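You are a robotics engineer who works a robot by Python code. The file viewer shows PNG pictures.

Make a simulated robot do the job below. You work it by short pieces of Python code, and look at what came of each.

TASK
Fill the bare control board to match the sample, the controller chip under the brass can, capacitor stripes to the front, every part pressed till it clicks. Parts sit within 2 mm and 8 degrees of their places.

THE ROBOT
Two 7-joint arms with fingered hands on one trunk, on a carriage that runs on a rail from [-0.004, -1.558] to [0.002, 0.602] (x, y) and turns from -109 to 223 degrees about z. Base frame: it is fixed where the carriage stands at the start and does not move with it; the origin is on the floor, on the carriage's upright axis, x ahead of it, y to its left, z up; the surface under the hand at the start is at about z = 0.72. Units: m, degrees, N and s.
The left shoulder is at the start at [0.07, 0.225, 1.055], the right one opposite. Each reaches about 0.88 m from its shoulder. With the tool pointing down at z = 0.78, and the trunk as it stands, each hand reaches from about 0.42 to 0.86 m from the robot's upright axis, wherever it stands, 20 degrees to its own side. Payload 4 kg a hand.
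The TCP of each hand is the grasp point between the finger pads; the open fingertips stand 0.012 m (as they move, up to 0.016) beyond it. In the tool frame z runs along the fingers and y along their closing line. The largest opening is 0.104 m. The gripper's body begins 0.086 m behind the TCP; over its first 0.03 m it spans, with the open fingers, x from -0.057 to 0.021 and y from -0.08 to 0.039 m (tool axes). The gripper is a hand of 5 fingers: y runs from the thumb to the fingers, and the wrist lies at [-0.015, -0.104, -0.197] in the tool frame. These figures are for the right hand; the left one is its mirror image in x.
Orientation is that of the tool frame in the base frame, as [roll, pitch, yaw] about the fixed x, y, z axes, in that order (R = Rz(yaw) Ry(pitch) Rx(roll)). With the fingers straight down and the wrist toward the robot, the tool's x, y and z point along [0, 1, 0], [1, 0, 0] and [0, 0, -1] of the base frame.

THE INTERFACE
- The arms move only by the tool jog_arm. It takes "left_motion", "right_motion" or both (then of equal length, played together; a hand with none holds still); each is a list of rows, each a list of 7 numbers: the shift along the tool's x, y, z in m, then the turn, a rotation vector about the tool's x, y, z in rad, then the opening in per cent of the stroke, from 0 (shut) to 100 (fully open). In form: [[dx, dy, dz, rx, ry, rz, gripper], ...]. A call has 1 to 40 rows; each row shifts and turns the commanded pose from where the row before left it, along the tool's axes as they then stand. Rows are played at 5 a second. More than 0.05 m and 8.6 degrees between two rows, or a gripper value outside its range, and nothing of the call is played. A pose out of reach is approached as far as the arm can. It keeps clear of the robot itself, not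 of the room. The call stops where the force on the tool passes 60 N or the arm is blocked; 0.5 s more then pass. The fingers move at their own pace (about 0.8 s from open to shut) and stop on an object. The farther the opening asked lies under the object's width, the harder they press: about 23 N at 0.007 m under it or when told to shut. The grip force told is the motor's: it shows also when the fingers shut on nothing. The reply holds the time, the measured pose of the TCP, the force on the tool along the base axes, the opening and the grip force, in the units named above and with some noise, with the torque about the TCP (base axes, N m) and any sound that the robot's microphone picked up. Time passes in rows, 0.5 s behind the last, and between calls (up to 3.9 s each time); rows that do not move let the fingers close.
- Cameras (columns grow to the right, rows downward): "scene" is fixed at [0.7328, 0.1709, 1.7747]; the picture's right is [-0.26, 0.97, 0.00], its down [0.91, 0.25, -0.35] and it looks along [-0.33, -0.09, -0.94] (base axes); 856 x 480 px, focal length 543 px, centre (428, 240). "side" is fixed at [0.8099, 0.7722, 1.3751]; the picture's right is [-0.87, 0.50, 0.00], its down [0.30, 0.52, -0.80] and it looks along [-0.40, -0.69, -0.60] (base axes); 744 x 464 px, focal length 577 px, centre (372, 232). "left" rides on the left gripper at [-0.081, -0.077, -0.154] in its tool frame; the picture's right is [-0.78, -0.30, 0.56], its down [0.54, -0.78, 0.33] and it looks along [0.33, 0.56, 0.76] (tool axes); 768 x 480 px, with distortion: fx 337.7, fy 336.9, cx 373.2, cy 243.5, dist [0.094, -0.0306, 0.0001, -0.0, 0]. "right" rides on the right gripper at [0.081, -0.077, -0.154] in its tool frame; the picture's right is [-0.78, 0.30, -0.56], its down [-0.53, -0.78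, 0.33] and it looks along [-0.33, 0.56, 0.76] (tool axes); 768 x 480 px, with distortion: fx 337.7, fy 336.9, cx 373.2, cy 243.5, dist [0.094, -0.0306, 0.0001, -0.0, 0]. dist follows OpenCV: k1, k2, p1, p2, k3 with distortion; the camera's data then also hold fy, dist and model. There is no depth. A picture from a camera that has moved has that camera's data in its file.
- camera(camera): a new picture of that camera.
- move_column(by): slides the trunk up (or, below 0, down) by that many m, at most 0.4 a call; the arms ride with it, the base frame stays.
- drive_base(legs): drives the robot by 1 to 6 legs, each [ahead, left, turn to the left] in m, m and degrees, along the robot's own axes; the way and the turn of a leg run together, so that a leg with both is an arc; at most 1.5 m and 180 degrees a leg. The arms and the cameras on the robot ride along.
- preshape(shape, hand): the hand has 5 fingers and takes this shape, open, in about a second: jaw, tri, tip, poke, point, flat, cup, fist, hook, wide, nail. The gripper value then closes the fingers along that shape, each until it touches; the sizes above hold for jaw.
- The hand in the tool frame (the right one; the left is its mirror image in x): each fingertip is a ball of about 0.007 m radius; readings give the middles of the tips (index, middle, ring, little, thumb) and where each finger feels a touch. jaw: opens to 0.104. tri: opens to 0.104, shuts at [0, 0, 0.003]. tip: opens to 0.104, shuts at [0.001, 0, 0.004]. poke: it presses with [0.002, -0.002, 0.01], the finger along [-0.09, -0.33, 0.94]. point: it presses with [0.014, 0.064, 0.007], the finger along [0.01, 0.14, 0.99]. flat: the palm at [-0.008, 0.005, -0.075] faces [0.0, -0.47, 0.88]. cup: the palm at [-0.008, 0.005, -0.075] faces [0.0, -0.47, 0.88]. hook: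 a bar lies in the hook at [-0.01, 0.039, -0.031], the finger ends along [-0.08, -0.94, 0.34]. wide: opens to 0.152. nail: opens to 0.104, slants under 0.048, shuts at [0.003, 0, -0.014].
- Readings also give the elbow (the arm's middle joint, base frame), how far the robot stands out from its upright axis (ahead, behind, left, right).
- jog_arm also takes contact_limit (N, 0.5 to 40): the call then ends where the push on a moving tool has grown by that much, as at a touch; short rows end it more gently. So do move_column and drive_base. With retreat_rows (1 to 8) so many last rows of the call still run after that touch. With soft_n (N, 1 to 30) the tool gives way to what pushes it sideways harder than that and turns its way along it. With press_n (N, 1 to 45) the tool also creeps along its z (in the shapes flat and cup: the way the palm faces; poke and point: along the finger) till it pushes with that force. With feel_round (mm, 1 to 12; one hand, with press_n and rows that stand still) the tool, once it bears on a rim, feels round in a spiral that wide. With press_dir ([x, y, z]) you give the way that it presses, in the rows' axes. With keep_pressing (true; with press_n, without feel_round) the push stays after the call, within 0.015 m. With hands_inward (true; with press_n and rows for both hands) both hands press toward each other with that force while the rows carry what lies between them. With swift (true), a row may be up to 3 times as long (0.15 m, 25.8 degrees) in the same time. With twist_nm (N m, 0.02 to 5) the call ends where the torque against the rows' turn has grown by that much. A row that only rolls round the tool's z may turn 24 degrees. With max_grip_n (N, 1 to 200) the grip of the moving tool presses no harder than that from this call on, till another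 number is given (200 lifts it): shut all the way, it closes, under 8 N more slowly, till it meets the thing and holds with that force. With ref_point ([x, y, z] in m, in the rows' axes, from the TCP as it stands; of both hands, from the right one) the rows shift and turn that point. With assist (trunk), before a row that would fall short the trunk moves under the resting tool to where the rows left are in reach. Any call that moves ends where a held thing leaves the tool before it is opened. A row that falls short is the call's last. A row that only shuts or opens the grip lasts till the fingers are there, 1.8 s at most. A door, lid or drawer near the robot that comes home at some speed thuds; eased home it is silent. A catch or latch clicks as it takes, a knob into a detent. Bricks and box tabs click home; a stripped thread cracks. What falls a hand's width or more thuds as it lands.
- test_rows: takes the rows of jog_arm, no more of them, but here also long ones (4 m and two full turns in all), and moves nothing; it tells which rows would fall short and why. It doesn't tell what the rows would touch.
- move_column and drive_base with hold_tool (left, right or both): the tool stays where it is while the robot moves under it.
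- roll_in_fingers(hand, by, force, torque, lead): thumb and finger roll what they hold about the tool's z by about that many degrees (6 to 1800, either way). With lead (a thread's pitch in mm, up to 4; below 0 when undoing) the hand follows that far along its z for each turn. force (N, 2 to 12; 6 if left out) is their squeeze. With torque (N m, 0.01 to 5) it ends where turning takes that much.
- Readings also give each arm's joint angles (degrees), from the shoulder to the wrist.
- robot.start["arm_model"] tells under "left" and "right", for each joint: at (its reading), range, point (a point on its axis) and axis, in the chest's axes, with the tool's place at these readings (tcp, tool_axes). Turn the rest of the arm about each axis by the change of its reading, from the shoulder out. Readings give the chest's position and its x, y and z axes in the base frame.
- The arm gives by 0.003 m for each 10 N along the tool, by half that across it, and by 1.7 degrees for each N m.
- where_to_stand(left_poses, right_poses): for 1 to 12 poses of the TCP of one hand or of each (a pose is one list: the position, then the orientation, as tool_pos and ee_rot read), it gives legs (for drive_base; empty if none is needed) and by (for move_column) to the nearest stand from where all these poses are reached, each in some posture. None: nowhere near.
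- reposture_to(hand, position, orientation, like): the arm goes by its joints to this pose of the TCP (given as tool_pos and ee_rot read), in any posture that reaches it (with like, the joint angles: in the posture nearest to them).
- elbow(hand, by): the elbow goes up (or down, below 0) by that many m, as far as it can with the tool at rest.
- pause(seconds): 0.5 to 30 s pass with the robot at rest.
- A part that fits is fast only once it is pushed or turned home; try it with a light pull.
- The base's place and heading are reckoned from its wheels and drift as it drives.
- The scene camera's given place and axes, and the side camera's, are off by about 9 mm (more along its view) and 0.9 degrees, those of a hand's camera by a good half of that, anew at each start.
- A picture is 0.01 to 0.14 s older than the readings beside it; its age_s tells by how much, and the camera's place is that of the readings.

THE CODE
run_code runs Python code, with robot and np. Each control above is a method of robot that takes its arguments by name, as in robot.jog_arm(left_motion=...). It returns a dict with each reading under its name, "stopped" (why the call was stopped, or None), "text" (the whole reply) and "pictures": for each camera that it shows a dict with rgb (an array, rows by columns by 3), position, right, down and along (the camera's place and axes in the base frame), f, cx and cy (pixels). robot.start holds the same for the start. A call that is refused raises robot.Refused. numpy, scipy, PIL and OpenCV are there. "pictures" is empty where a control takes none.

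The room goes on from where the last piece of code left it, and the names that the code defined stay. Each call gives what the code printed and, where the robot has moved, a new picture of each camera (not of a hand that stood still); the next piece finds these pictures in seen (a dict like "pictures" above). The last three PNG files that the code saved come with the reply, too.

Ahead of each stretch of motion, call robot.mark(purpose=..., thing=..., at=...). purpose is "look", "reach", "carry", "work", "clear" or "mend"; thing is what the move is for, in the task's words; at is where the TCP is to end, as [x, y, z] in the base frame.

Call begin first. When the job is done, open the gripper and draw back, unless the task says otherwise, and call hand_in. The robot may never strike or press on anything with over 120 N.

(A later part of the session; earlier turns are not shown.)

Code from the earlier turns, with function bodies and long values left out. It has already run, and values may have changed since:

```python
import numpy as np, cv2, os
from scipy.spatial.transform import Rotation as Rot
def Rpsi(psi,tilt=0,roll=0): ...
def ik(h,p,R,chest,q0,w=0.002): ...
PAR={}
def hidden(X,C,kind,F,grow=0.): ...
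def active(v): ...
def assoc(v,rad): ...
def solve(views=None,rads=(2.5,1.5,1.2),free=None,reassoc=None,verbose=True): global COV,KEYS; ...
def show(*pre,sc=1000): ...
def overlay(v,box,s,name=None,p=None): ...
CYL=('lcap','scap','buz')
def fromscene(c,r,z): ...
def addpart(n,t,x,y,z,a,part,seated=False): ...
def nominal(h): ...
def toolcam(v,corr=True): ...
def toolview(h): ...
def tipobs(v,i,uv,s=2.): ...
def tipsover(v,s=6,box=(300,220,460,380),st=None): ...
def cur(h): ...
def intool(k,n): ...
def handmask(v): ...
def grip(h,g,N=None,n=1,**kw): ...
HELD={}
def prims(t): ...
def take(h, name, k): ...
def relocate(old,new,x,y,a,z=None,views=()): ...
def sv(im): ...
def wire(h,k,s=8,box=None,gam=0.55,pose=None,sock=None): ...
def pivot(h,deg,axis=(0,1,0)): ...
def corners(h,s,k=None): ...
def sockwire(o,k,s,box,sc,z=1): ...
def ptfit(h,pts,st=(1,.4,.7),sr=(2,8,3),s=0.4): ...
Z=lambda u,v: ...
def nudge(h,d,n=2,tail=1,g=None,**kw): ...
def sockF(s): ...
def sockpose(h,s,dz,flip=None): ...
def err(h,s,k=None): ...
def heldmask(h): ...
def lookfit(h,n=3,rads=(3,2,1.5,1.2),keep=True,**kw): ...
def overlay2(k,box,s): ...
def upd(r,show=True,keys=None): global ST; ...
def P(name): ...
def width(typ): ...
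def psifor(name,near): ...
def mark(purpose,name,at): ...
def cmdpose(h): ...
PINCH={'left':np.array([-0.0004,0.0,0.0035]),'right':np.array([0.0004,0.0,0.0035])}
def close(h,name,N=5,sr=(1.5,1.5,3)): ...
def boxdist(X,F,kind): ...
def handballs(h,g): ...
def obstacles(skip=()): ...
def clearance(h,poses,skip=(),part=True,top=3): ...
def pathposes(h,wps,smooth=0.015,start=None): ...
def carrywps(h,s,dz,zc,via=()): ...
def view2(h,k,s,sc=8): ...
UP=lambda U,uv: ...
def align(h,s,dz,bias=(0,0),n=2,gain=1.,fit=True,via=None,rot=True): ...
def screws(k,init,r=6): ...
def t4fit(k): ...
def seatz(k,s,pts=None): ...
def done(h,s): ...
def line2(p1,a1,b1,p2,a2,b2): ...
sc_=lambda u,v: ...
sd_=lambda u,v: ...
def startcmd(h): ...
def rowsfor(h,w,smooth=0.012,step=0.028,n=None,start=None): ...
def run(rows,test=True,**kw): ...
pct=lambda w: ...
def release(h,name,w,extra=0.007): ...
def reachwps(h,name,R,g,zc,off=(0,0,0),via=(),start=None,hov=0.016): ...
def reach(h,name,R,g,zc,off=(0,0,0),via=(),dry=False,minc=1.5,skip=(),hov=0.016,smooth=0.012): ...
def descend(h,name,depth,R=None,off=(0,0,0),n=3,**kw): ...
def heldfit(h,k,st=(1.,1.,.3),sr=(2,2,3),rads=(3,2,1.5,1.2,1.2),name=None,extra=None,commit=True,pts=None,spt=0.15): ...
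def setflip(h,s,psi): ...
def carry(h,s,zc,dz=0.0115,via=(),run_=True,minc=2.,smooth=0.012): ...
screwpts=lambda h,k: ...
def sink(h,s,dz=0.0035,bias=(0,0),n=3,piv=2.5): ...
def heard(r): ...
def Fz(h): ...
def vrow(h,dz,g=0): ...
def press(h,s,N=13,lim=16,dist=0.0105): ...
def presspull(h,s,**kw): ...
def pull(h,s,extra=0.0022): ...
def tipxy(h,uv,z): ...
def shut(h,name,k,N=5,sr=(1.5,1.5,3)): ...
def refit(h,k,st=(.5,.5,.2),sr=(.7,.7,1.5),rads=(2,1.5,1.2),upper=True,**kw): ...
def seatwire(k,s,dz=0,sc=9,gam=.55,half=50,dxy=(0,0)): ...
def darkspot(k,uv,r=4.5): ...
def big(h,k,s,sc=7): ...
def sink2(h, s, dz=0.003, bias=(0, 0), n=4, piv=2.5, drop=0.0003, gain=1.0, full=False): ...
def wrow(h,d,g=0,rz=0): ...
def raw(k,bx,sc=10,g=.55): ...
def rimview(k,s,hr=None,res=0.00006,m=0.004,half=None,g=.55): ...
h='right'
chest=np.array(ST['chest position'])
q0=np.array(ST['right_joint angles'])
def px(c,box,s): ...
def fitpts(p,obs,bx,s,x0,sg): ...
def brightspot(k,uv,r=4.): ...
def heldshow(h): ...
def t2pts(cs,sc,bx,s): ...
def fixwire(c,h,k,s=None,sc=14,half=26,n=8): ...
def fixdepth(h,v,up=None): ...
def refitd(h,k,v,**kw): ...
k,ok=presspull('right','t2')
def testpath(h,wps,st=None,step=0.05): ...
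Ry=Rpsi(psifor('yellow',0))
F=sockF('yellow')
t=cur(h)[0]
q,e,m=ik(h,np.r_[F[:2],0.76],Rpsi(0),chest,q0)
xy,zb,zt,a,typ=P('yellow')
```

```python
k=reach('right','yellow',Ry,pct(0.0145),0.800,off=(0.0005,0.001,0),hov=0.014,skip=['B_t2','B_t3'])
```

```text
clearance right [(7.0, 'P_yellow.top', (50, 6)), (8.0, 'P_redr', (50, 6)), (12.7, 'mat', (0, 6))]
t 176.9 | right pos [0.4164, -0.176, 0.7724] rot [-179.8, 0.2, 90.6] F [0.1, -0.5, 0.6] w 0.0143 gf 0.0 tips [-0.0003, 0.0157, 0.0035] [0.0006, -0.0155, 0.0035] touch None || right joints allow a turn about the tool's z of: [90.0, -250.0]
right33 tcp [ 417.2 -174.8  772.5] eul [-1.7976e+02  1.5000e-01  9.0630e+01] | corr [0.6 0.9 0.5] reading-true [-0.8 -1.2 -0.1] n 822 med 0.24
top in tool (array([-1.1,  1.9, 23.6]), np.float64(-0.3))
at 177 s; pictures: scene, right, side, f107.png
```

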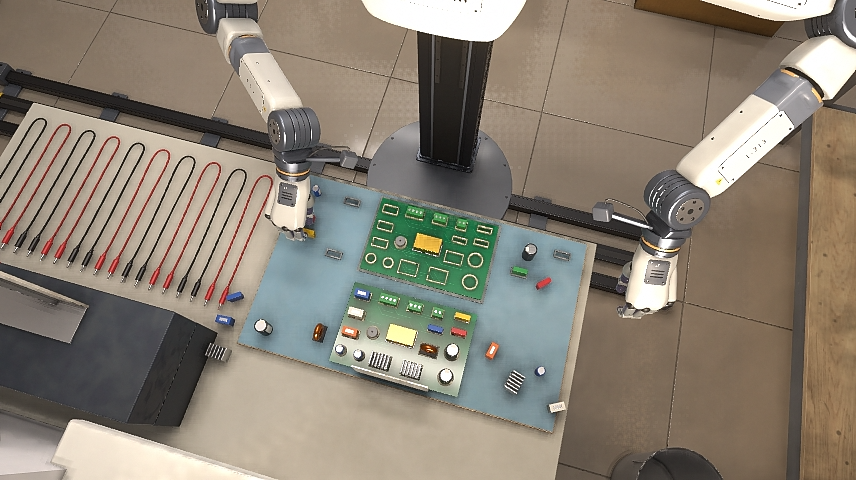

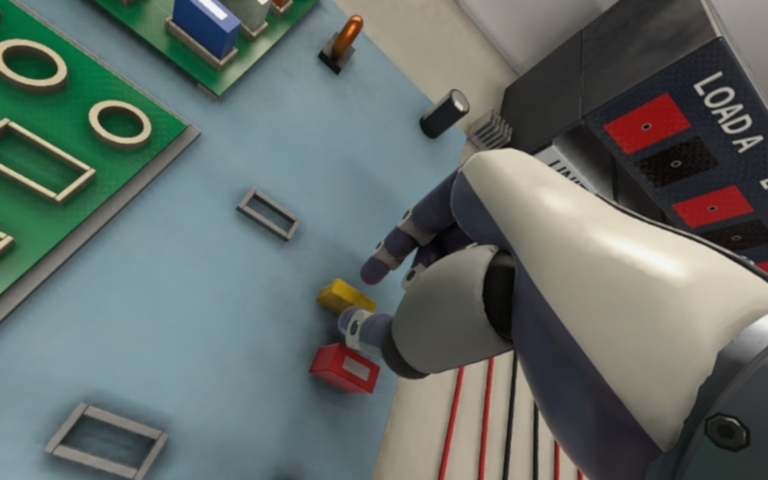

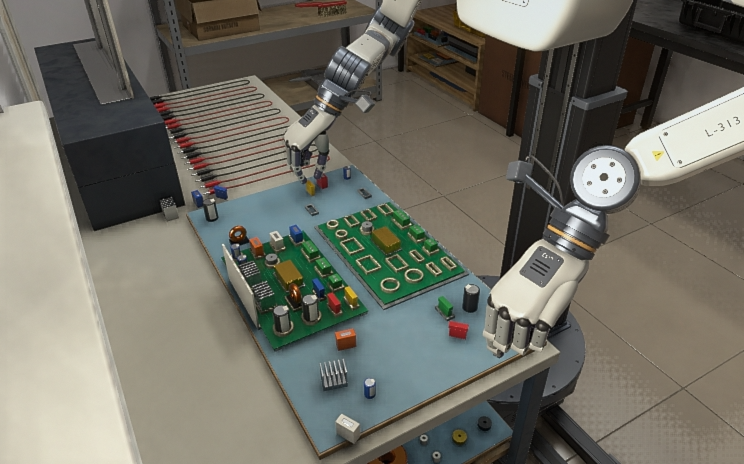

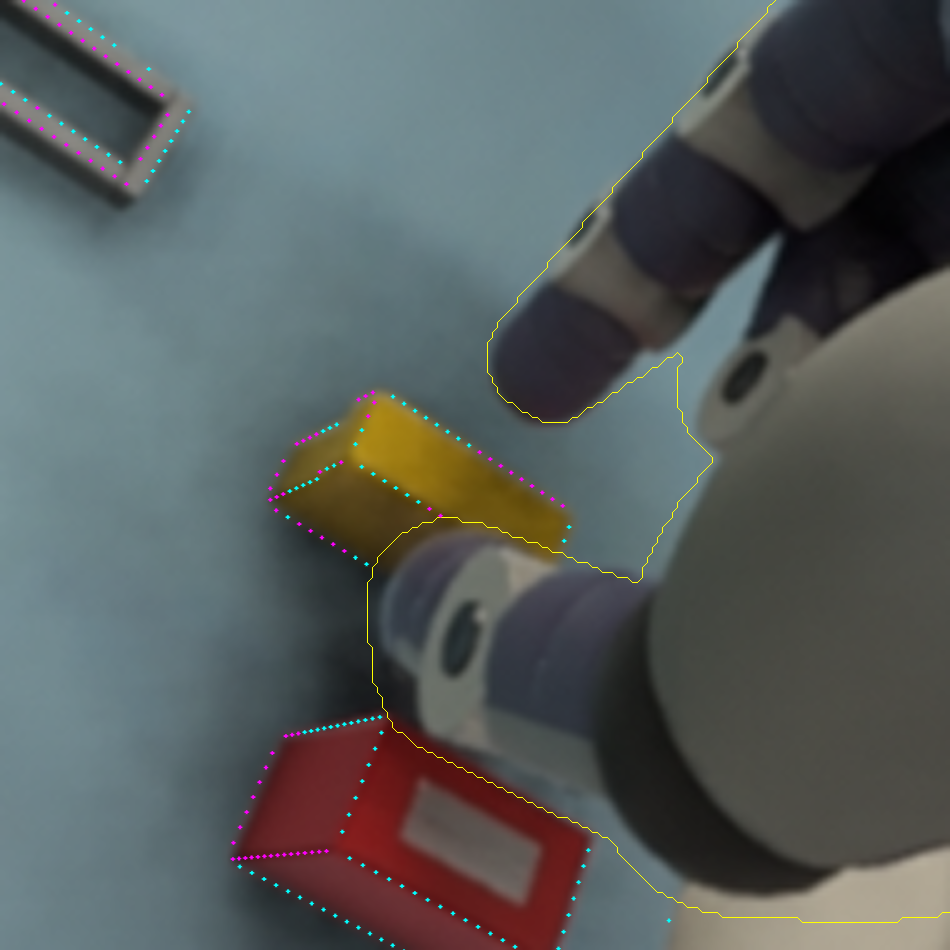

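```python
descend('right','yellow',0.0052,off=(0.0001,0.0005,0),contact_limit=2.5)
k=lookfit('right'); print('top in tool',intool(k,'P_yellow.top'),P('yellow')); sv(overlay(k,(290,240,410,380),7))
t,R=toolcam(k); clearance(h,[(t,R,0.0143)])
```

```text
clearance right [(1.7, 'P_redr', (50, 7)), (10.4, 'mat', (50, 6)), (55.2, 'P_scR', (50, 10))]
t 178.2 | right pos [0.4193, -0.1758, 0.7548] rot [179.7, 0.1, 90.1] F [-1.1, 0.5, 0.8] w 0.0143 gf 0.0 tips [-0.0003, 0.0157, 0.0035] [0.0006, -0.0155, 0.0035] touch None || right joints allow a turn about the tool's z of: [90.0, -250.0]
right34 tcp [ 419.6 -175.1  755.4] eul [1.7973e+02 1.0000e-02 9.0150e+01] | corr [-0.9  0.1 -0.2] reading-true [-0.3 -0.7 -0.6] n 778 med 0.24
top in tool (array([-0.8, -0.6, -2.2]), np.float64(-0.0)) (array([ 0.41900962, -0.17593226]), np.float64(0.7328460964632658), np.float64(0.7575554931816298), np.float64(90.12281161016865), 'fuse')
clearance right [(1.9, 'P_yellow.top', (0, 6)), (2.1, 'P_redr', (0, 7)), (3.2, 'P_yellow', (0, 6))]
at 178 s; pictures: scene, right, side, f108.png
```

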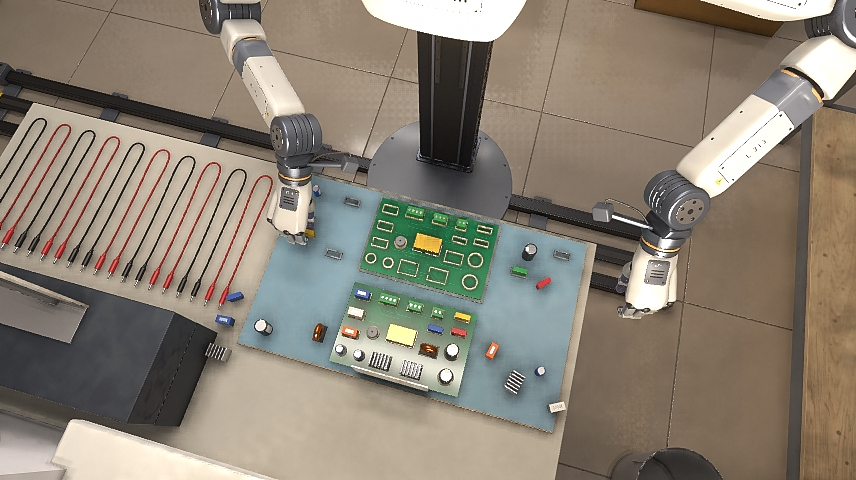

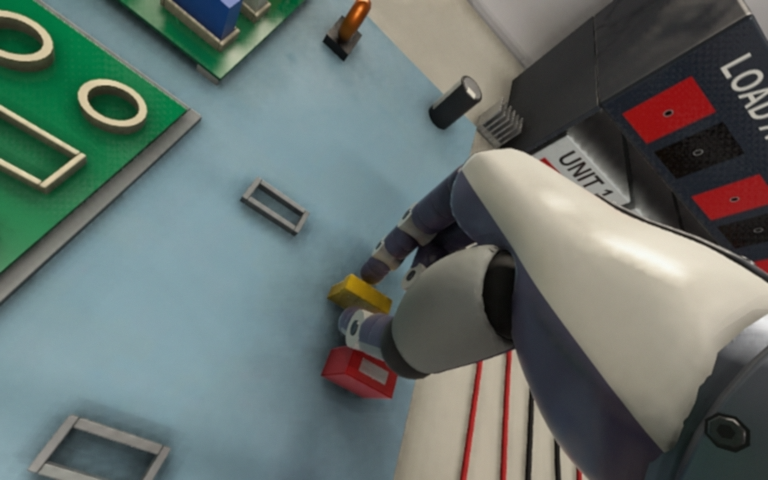

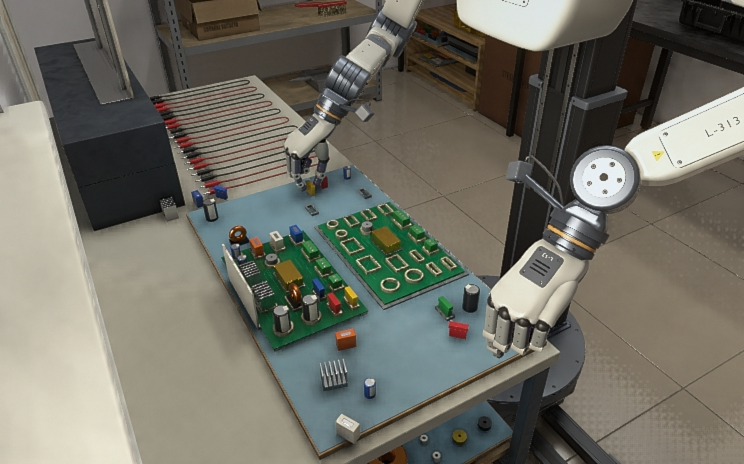

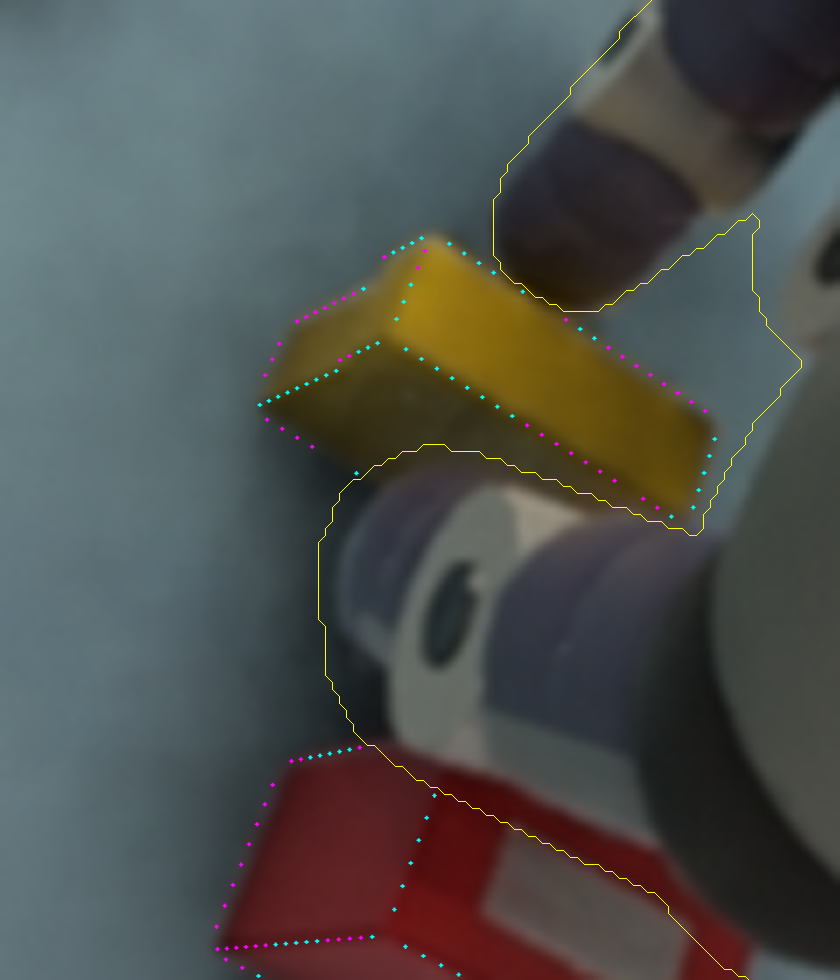

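```python
k=shut('right','yellow',k); setflip('right','yellow',0); V0=-HELD[h]['R'][:,2]@HELD[h]['p']; print(V0)
```

```text
held yellow bottom [-0.83 -0.69 22.55] turned since grasp (part axes) [0. 0. 0.]
t 179.3 | right pos [0.4192, -0.176, 0.7548] rot [179.7, 0.1, 90.1] F [-0.27, 0.04, 0.49] w 0.0048 gf 4.9 tips [0.001, 0.0085, 0.0041] [-0.0002, -0.011, 0.0034] touch [[0.0002, 0.0038, 0.0046], None, None, None, [-0.0007, -0.0055, 0.0033]] || right joints allow a turn about the tool's z of: [90.0, -250.0]
right35 tcp [ 419.4 -175.3  755.3] eul [1.7974e+02 4.0000e-02 9.0130e+01] | corr [-0.9  0.  -0.1] reading-true [-0.2 -0.7 -0.5] n 709 med 0.22
heldfit d [-0.61  0.01  0.01] [-0.9 -0.4  1.2] sd [0.15 0.14 0.2 ] [0.4 0.6 0.5] n 79 med 0.26
held yellow bottom [-1.56 -0.4  22.56] turned since grasp (part axes) [-0.9  0.4 -1.2]
flip 0 psi at socket 1.2
0.022566872077935146
at 179 s; pictures: scene, right, side, f109.png
```

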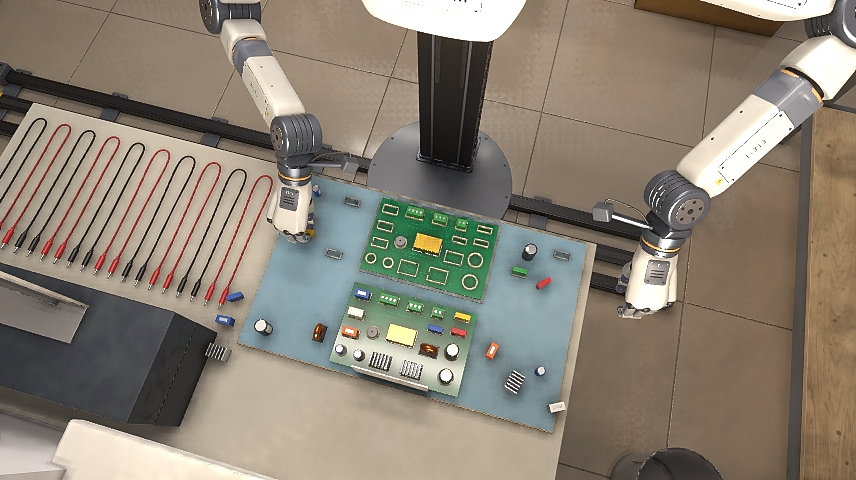

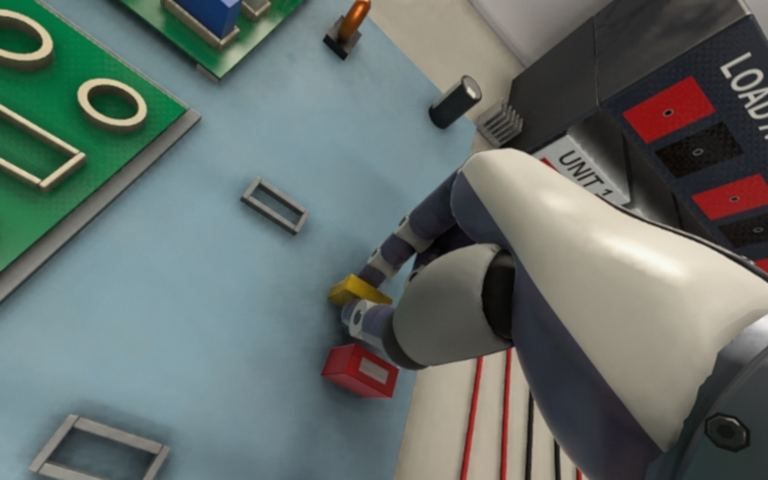

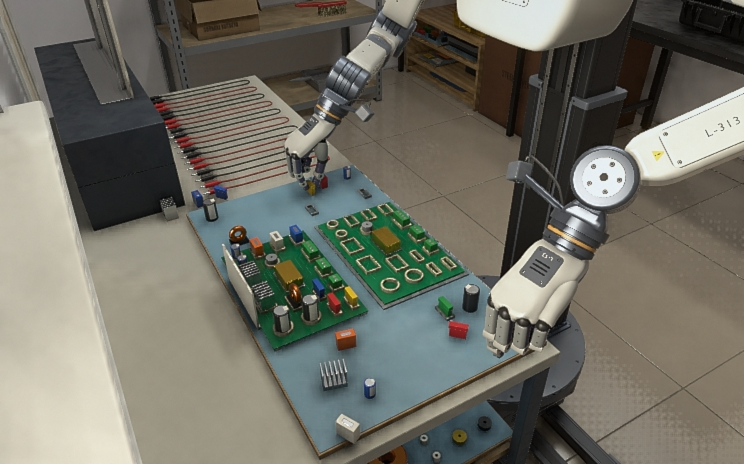

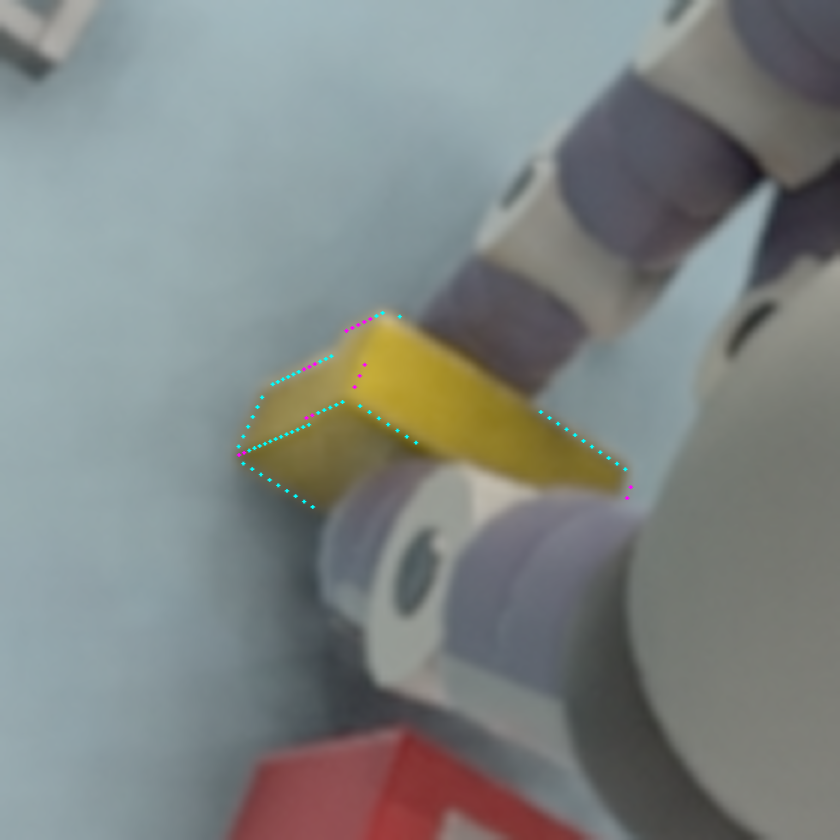

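```python
k=carry('right','yellow',0.800,dz=0.0115)
```

```text
clearance right [(12.2, 'P_redr', (0, 6)), (13.2, 'B_can', (28, 33)), (14.7, 'mat', (0, 35))]
t 183.6 | right pos [0.3166, 0.167, 0.7742] rot [-179.3, -0.4, 91.0] F [0.67, 0.09, -0.08] w 0.0044 gf 5.1 tips [0.001, 0.0085, 0.0041] [-0.0002, -0.011, 0.0034] touch [[0.0016, 0.004, 0.0036], None, None, None, [0.0008, -0.0044, 0.003]] || right joints allow a turn about the tool's z of: [0.0, -180.0]
right36 tcp [318.7 168.  775. ] eul [-179.33   -0.58   91.04] | corr [ 0.1  0.5 -1. ] reading-true [-2.1 -1.  -0.8] n 1123 med 0.29
heldfit d [ 0.92  0.28 -0.02] [ 0.5  0.2 -2. ] sd [0.17 0.18 0.28] [0.5 0.5 0.5] n 82 med 0.32
held yellow bottom [-0.59 -0.23 22.55] turned since grasp (part axes) [-0.4  0.2  0.8]
>> yellow: bottom - socket (mm) [ 1.27 -0.91 11.88] rot [0.4 0.5 1.9]
at 184 s; pictures: scene, right, side, f110.png
```

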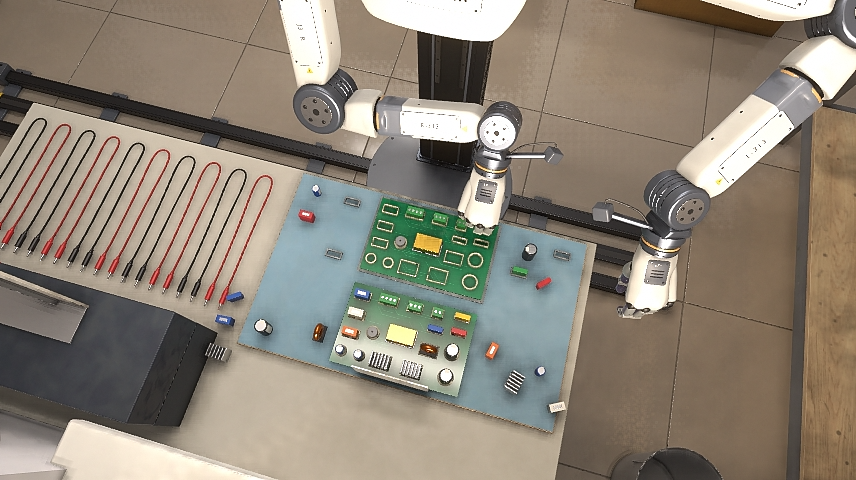

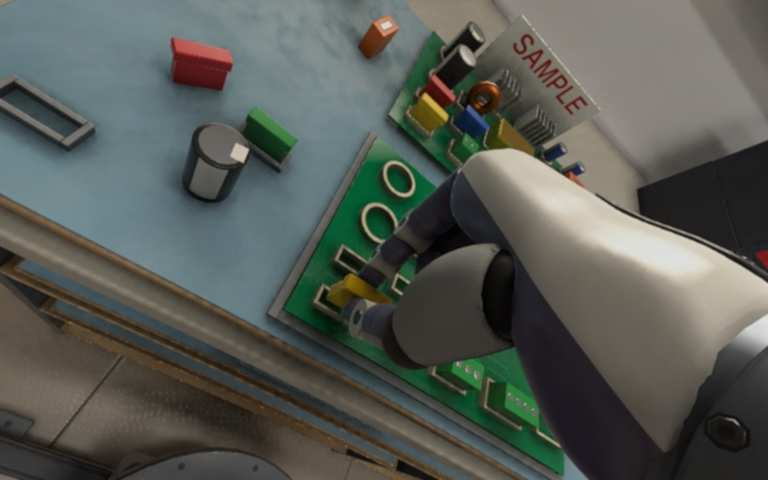

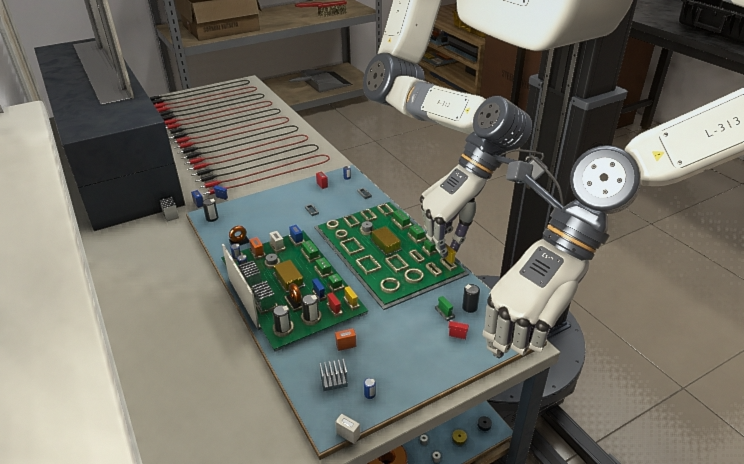

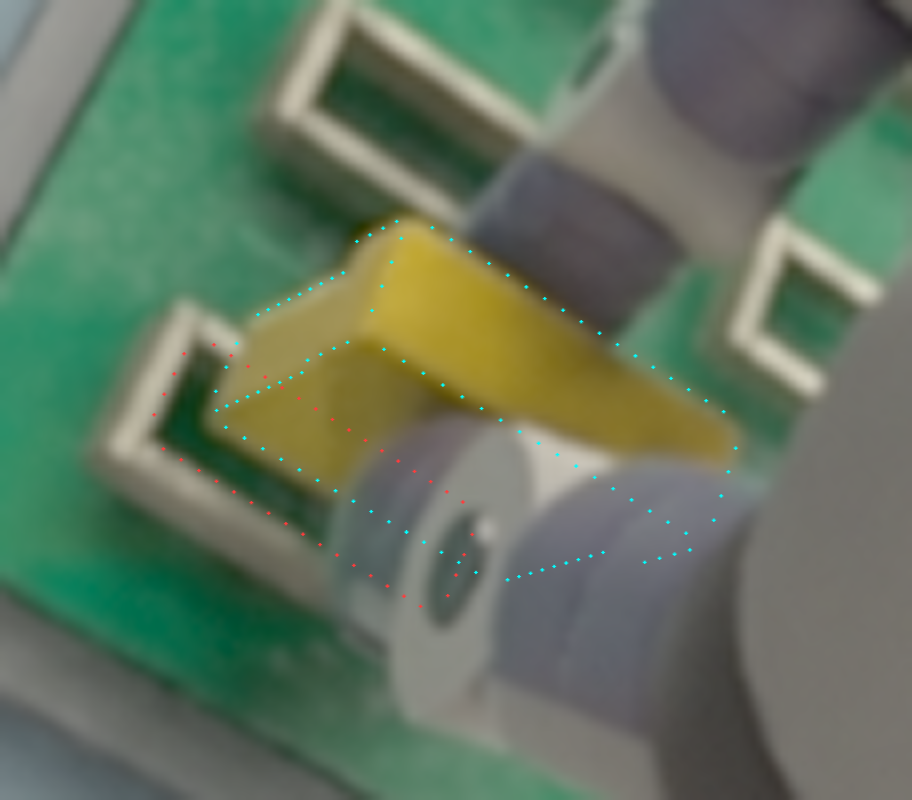

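```python
sv(heldfit(h,k,st=(1,1,.3),sr=(3,3,3),rads=(2.5,2,1.5,1.2,1.2))); fixdepth(h,V0); err(h,'yellow'); sv(view2(h,k,'yellow')); sv(fixwire('side',h,k,'yellow'))
```

```text
heldfit d [ 0.29 -0.1  -0.  ] [ 2.   1.4 -1.1] sd [0.16 0.17 0.29] [0.4 0.6 0.5] n 81 med 0.17
held yellow bottom [ 0.14 -0.98 22.53] turned since grasp (part axes) [ 1.6 -1.2  1.9]
held yellow bottom [ 0.14 -0.97 22.55] turned since grasp (part axes) [ 1.6 -1.2  1.9]
>> yellow: bottom - socket (mm) [ 0.51 -0.19 11.9 ] rot [1.8 2.5 3. ]
at 184 s; pictures: f111.png, f112.png, f113.png
```

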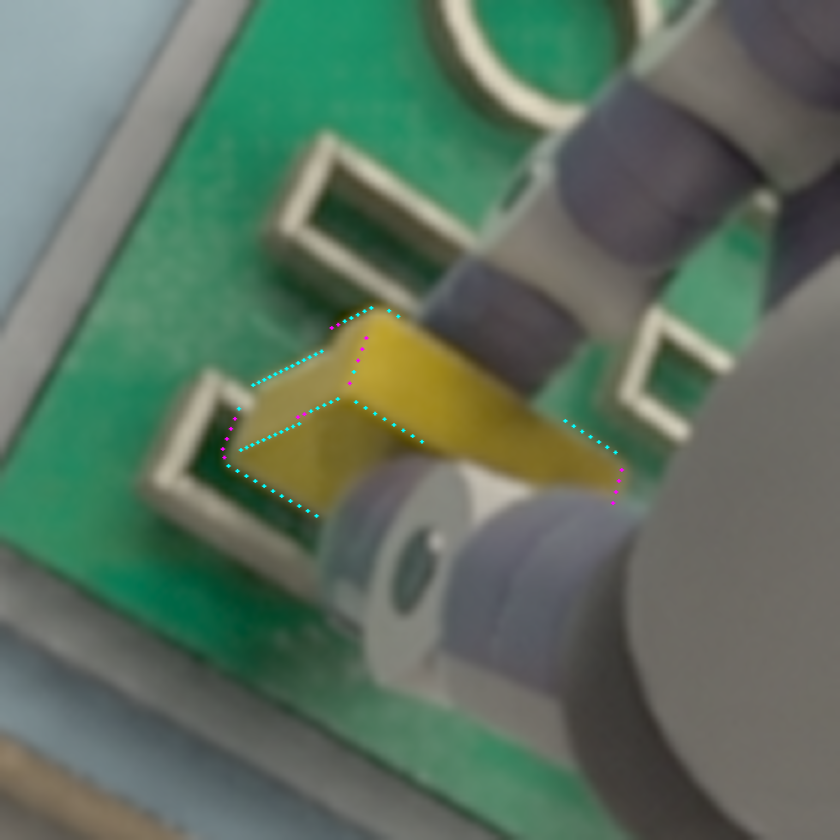

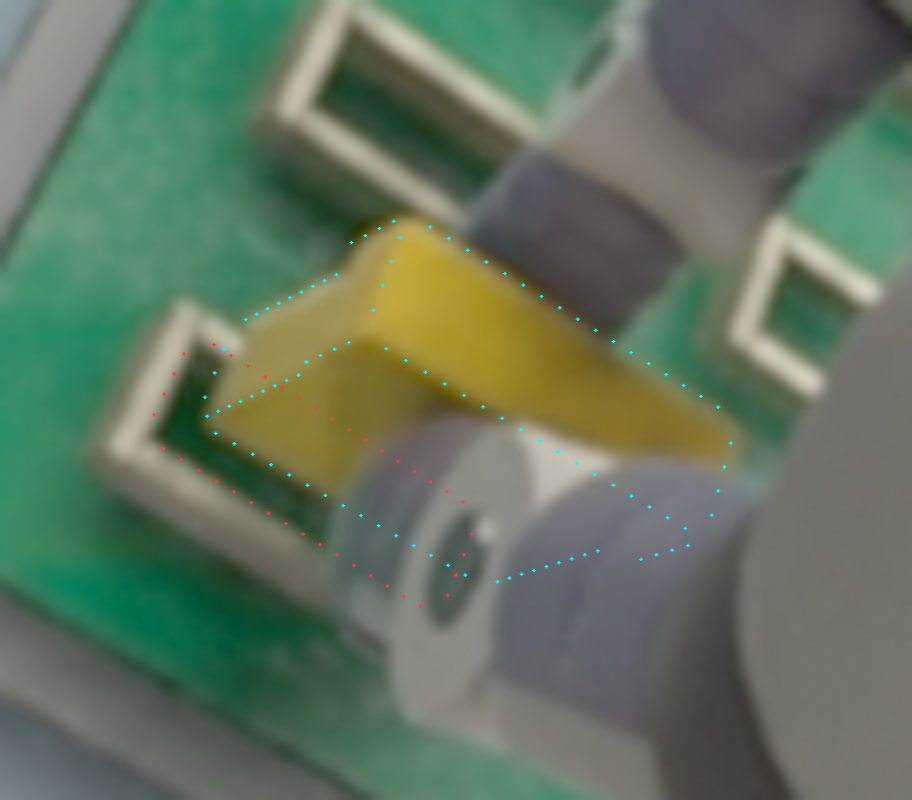

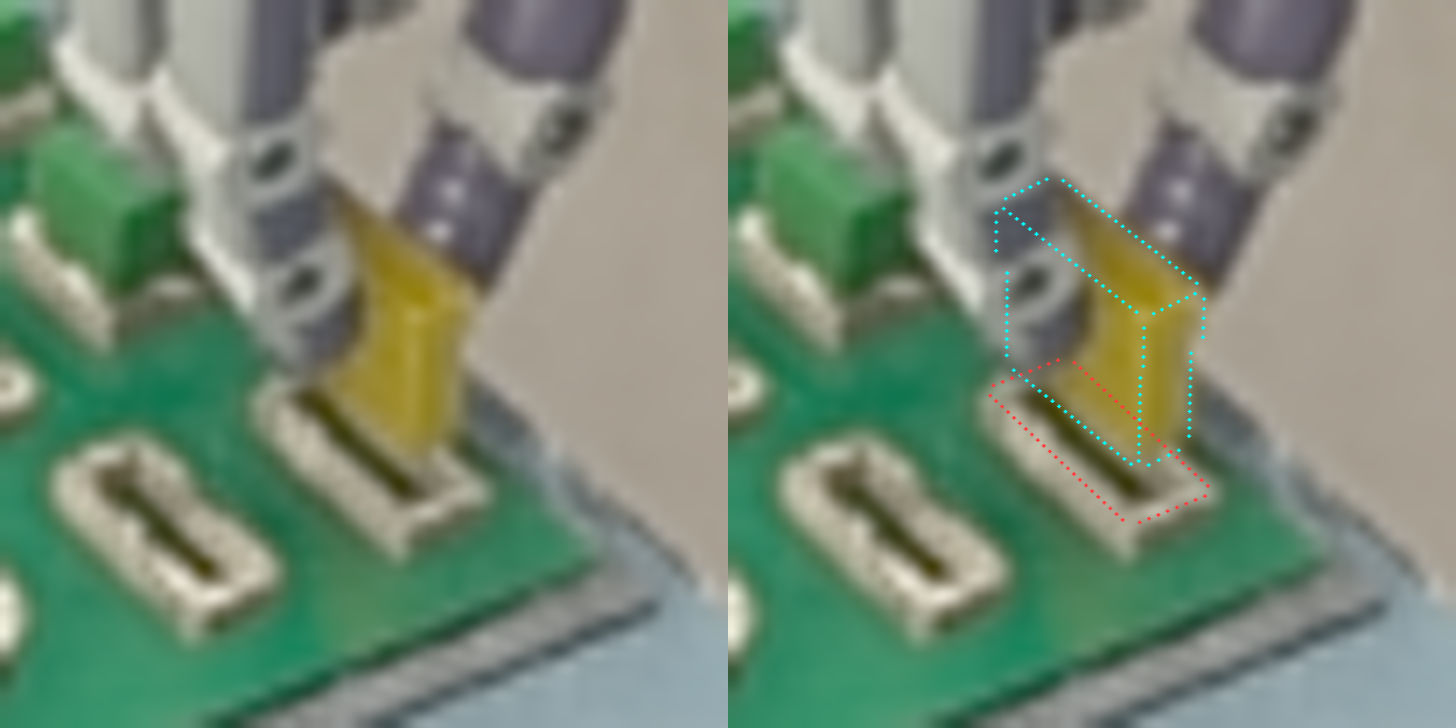

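```python
def unpitch(h):
    H=HELD[h]; d=Rot.from_matrix(H['R']@H['R0'].T).as_rotvec(); pivot(h,-np.degrees(d[1]))
def fitn(h,k,v=None,sp=.4,**kw):
    unpitch(h); H=HELD[h]; a=dict(st=(.8,.8,.25),sr=(2.5,sp,2.5 if H['typ'] not in CYL else .01),rads=(2.5,2,1.5,1.2,1.2)); a.update(kw); o=heldfit(h,k,**a)
    if v: fixdepth(h,v)
    return o
fitn(h,k,V0); err(h,'yellow'); sv(view2(h,k,'yellow'))
```

```text
heldfit d [ 0.08  0.   -0.01] [-0.1  0.1  0.3] sd [0.14 0.15 0.24] [0.4 0.3 0.5] n 80 med 0.22
held yellow bottom [-0.13 -0.96 22.54] turned since grasp (part axes) [ 1.5 -0.1  1.6]
held yellow bottom [-0.14 -0.95 22.55] turned since grasp (part axes) [ 1.5 -0.1  1.6]
>> yellow: bottom - socket (mm) [ 0.54 -0.47 11.89] rot [0.7 2.5 2.6]
at 184 s; pictures: f114.png
```

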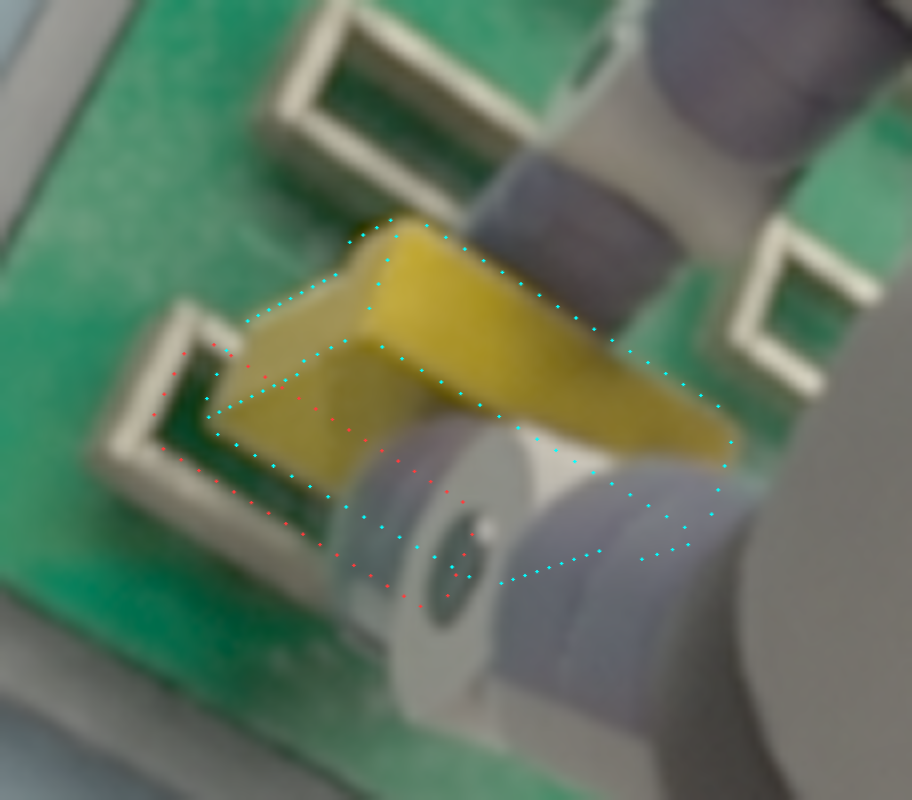

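```python
k=align('right','yellow',0.0075,gain=0.9,fit=False,n=2,bias=(0,0.1)); fitn(h,k,V0,st=(.4,.4,.2),sr=(1,.4,2)); err(h,'yellow'); sv(view2(h,k,'yellow')); sv(rimview(k,'yellow',res=0.00005)); sv(fixwire('side',h,k,'yellow'))
```

```text
t 184.6 | right pos [0.3157, 0.1695, 0.7709] rot [178.4, 0.4, 88.5] F [0.23, -0.01, -0.07] w 0.0044 gf 4.8 tips [0.001, 0.0085, 0.0041] [-0.0002, -0.011, 0.0034] touch [[0.0012, 0.0043, 0.0042], None, None, None, [0.0009, -0.0054, 0.0034]] || right joints allow a turn about the tool's z of: [0.0, -110.0]
right37 tcp [317.2 169.1 771.1] eul [178.46   0.35  88.66] | corr [ 0.2 -1.8  0.5] reading-true [-1.5  0.4 -0.2] n 1048 med 0.27
>> yellow: bottom - socket (mm) [-0.05  0.22  8.04] rot [-0.2  0.3  0.2]
heldfit d [-0.08  0.06 -0.01] [-0.   0.1 -0. ] sd [0.13 0.14 0.19] [0.4 0.3 0.6] n 80 med 0.25
held yellow bottom [-0.24 -0.88 22.54] turned since grasp (part axes) [ 1.5 -0.1  1.6]
held yellow bottom [-0.25 -0.87 22.55] turned since grasp (part axes) [ 1.5 -0.1  1.6]
>> yellow: bottom - socket (mm) [0.03 0.11 8.04] rot [-0.3  0.2  0.3]
at 185 s; pictures: scene, right, side, f116.png, f117.png, f118.png
```

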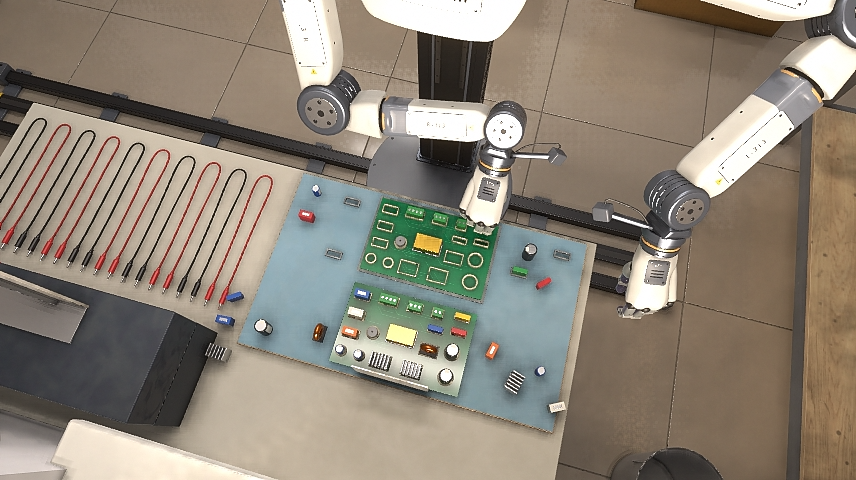

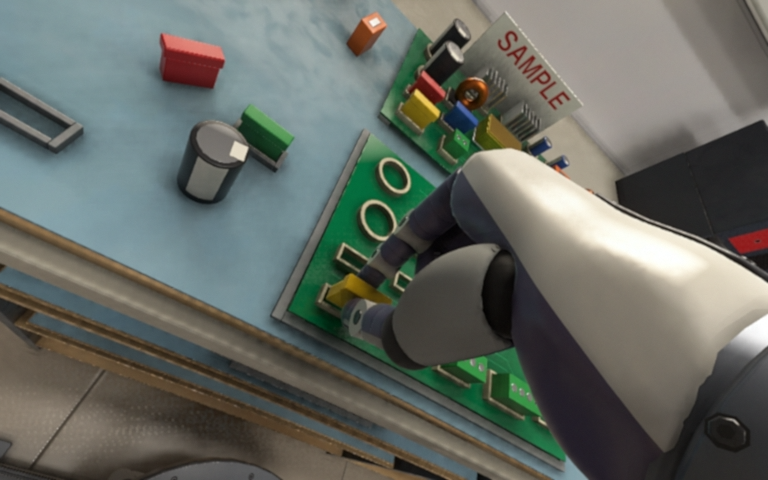

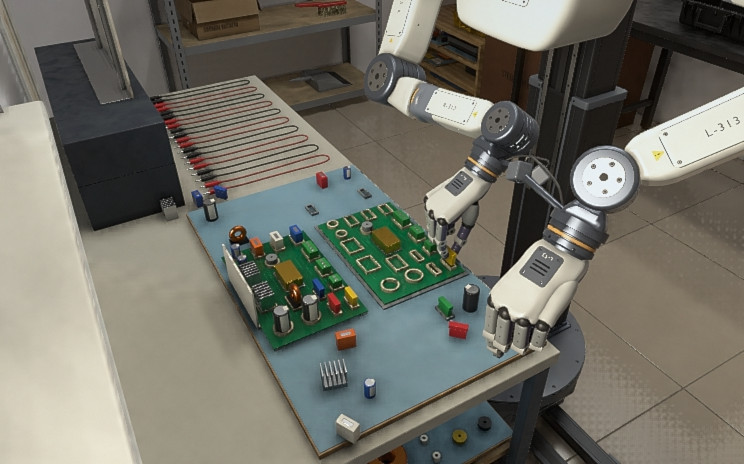

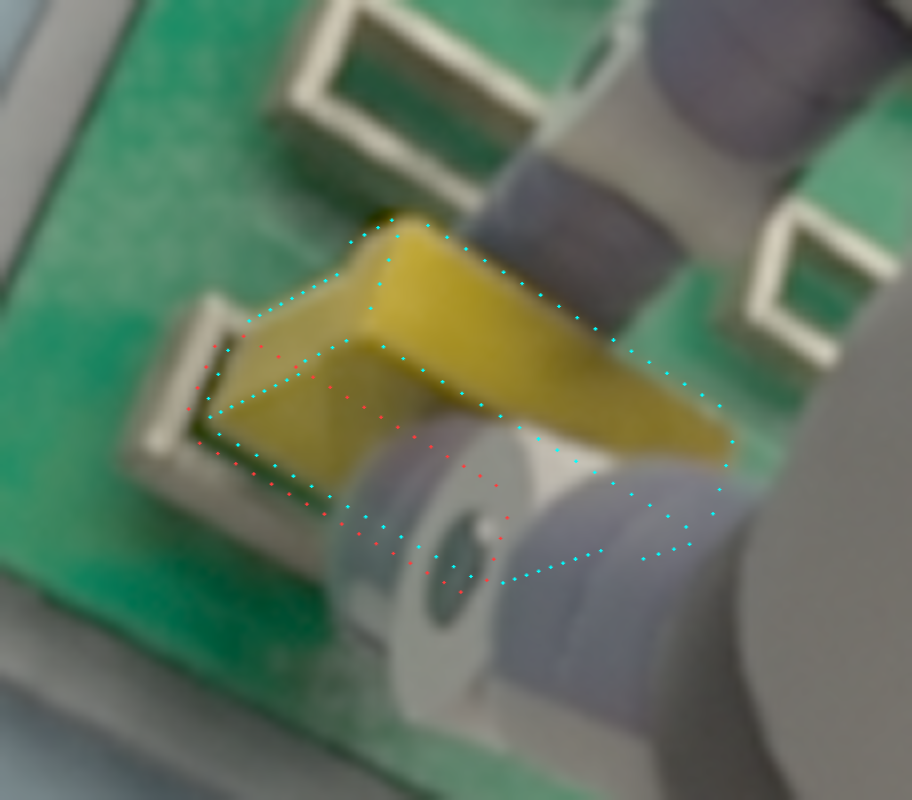

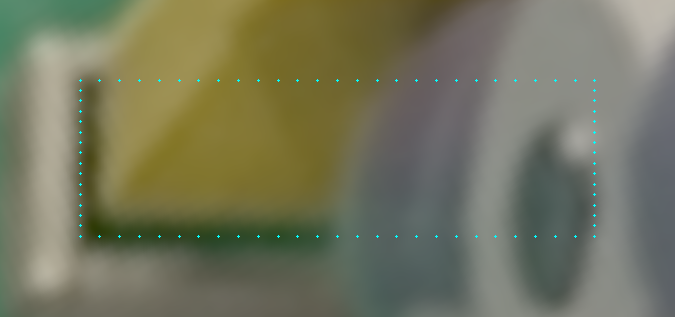

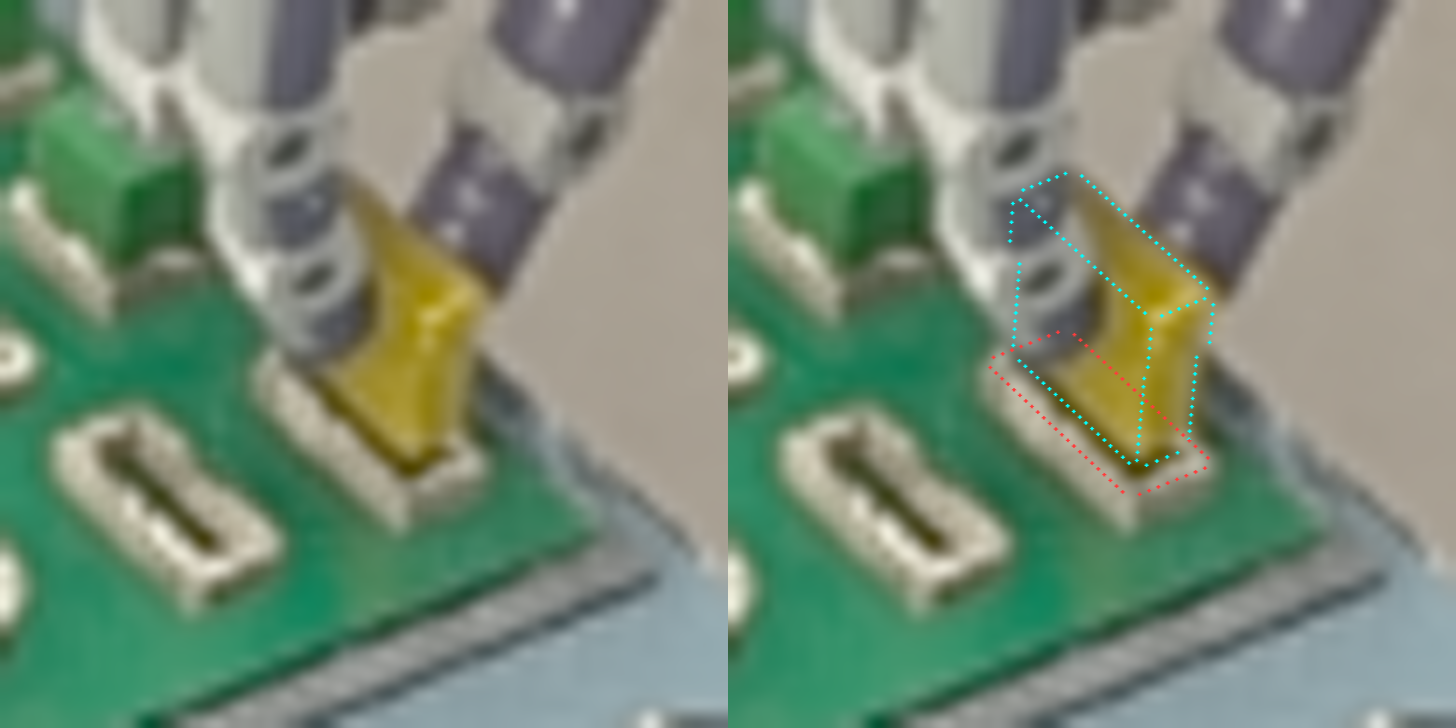

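```python
def down(h,s,d,shift=(0,0),n=3,v=None,fit=True):
    mark('work',HELD[h]['name'],cur(h)[0]-[0,0,d/1000])
    rows=([wrow(h,(shift[0],shift[1],-0.2))] if any(shift) else [])+[wrow(h,(0,0,-d/n))]*n+[[0]*7]*2
    run({h:rows},test=False); k=lookfit(h,keep=False)
    if fit:
        refit(h,k,st=(.4,.4,.3),sr=(1,2.5,1.5),rads=(2.5,1.5,1.2))
        if v: fixdepth(h,v)
    err(h,s); sv(view2(h,k,s)); return k
k=down(h,'yellow',4.3,v=V0)
```

```text
t 185.6 | right pos [0.3169, 0.1699, 0.7677] rot [178.5, 0.4, 88.6] F [-0.22, -0.33, 1.12] w 0.0044 gf 5.3 tips [0.001, 0.0085, 0.0041] [-0.0002, -0.011, 0.0034] touch [[0.001, 0.0045, 0.0035], None, None, None, [-0.0002, -0.0047, 0.0038]] || right joints allow a turn about the tool's z of: [0.0, -110.0]
right38 tcp [317.2 170.3 768.2] eul [178.51   0.35  88.67] | corr [-0.4  0.9 -0.1] reading-true [-0.3 -0.4 -0.5] n 1043 med 0.29
heldfit d [-0.36  0.25 -0.11] [-0.5  3.   0.7] sd [0.15 0.18 0.27] [0.4 0.7 0.8] n 77 med 0.28
held yellow bottom [ 0.42 -0.45 22.43] turned since grasp (part axes) [ 0.9 -3.1  0.9]
held yellow bottom [ 0.35 -0.37 22.58] turned since grasp (part axes) [ 0.9 -3.1  0.9]
>> yellow: bottom - socket (mm) [0.49 1.98 5.07] rot [ 2.8 -0.3 -0.4]
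at 186 s; pictures: scene, right, side, f119.png
```

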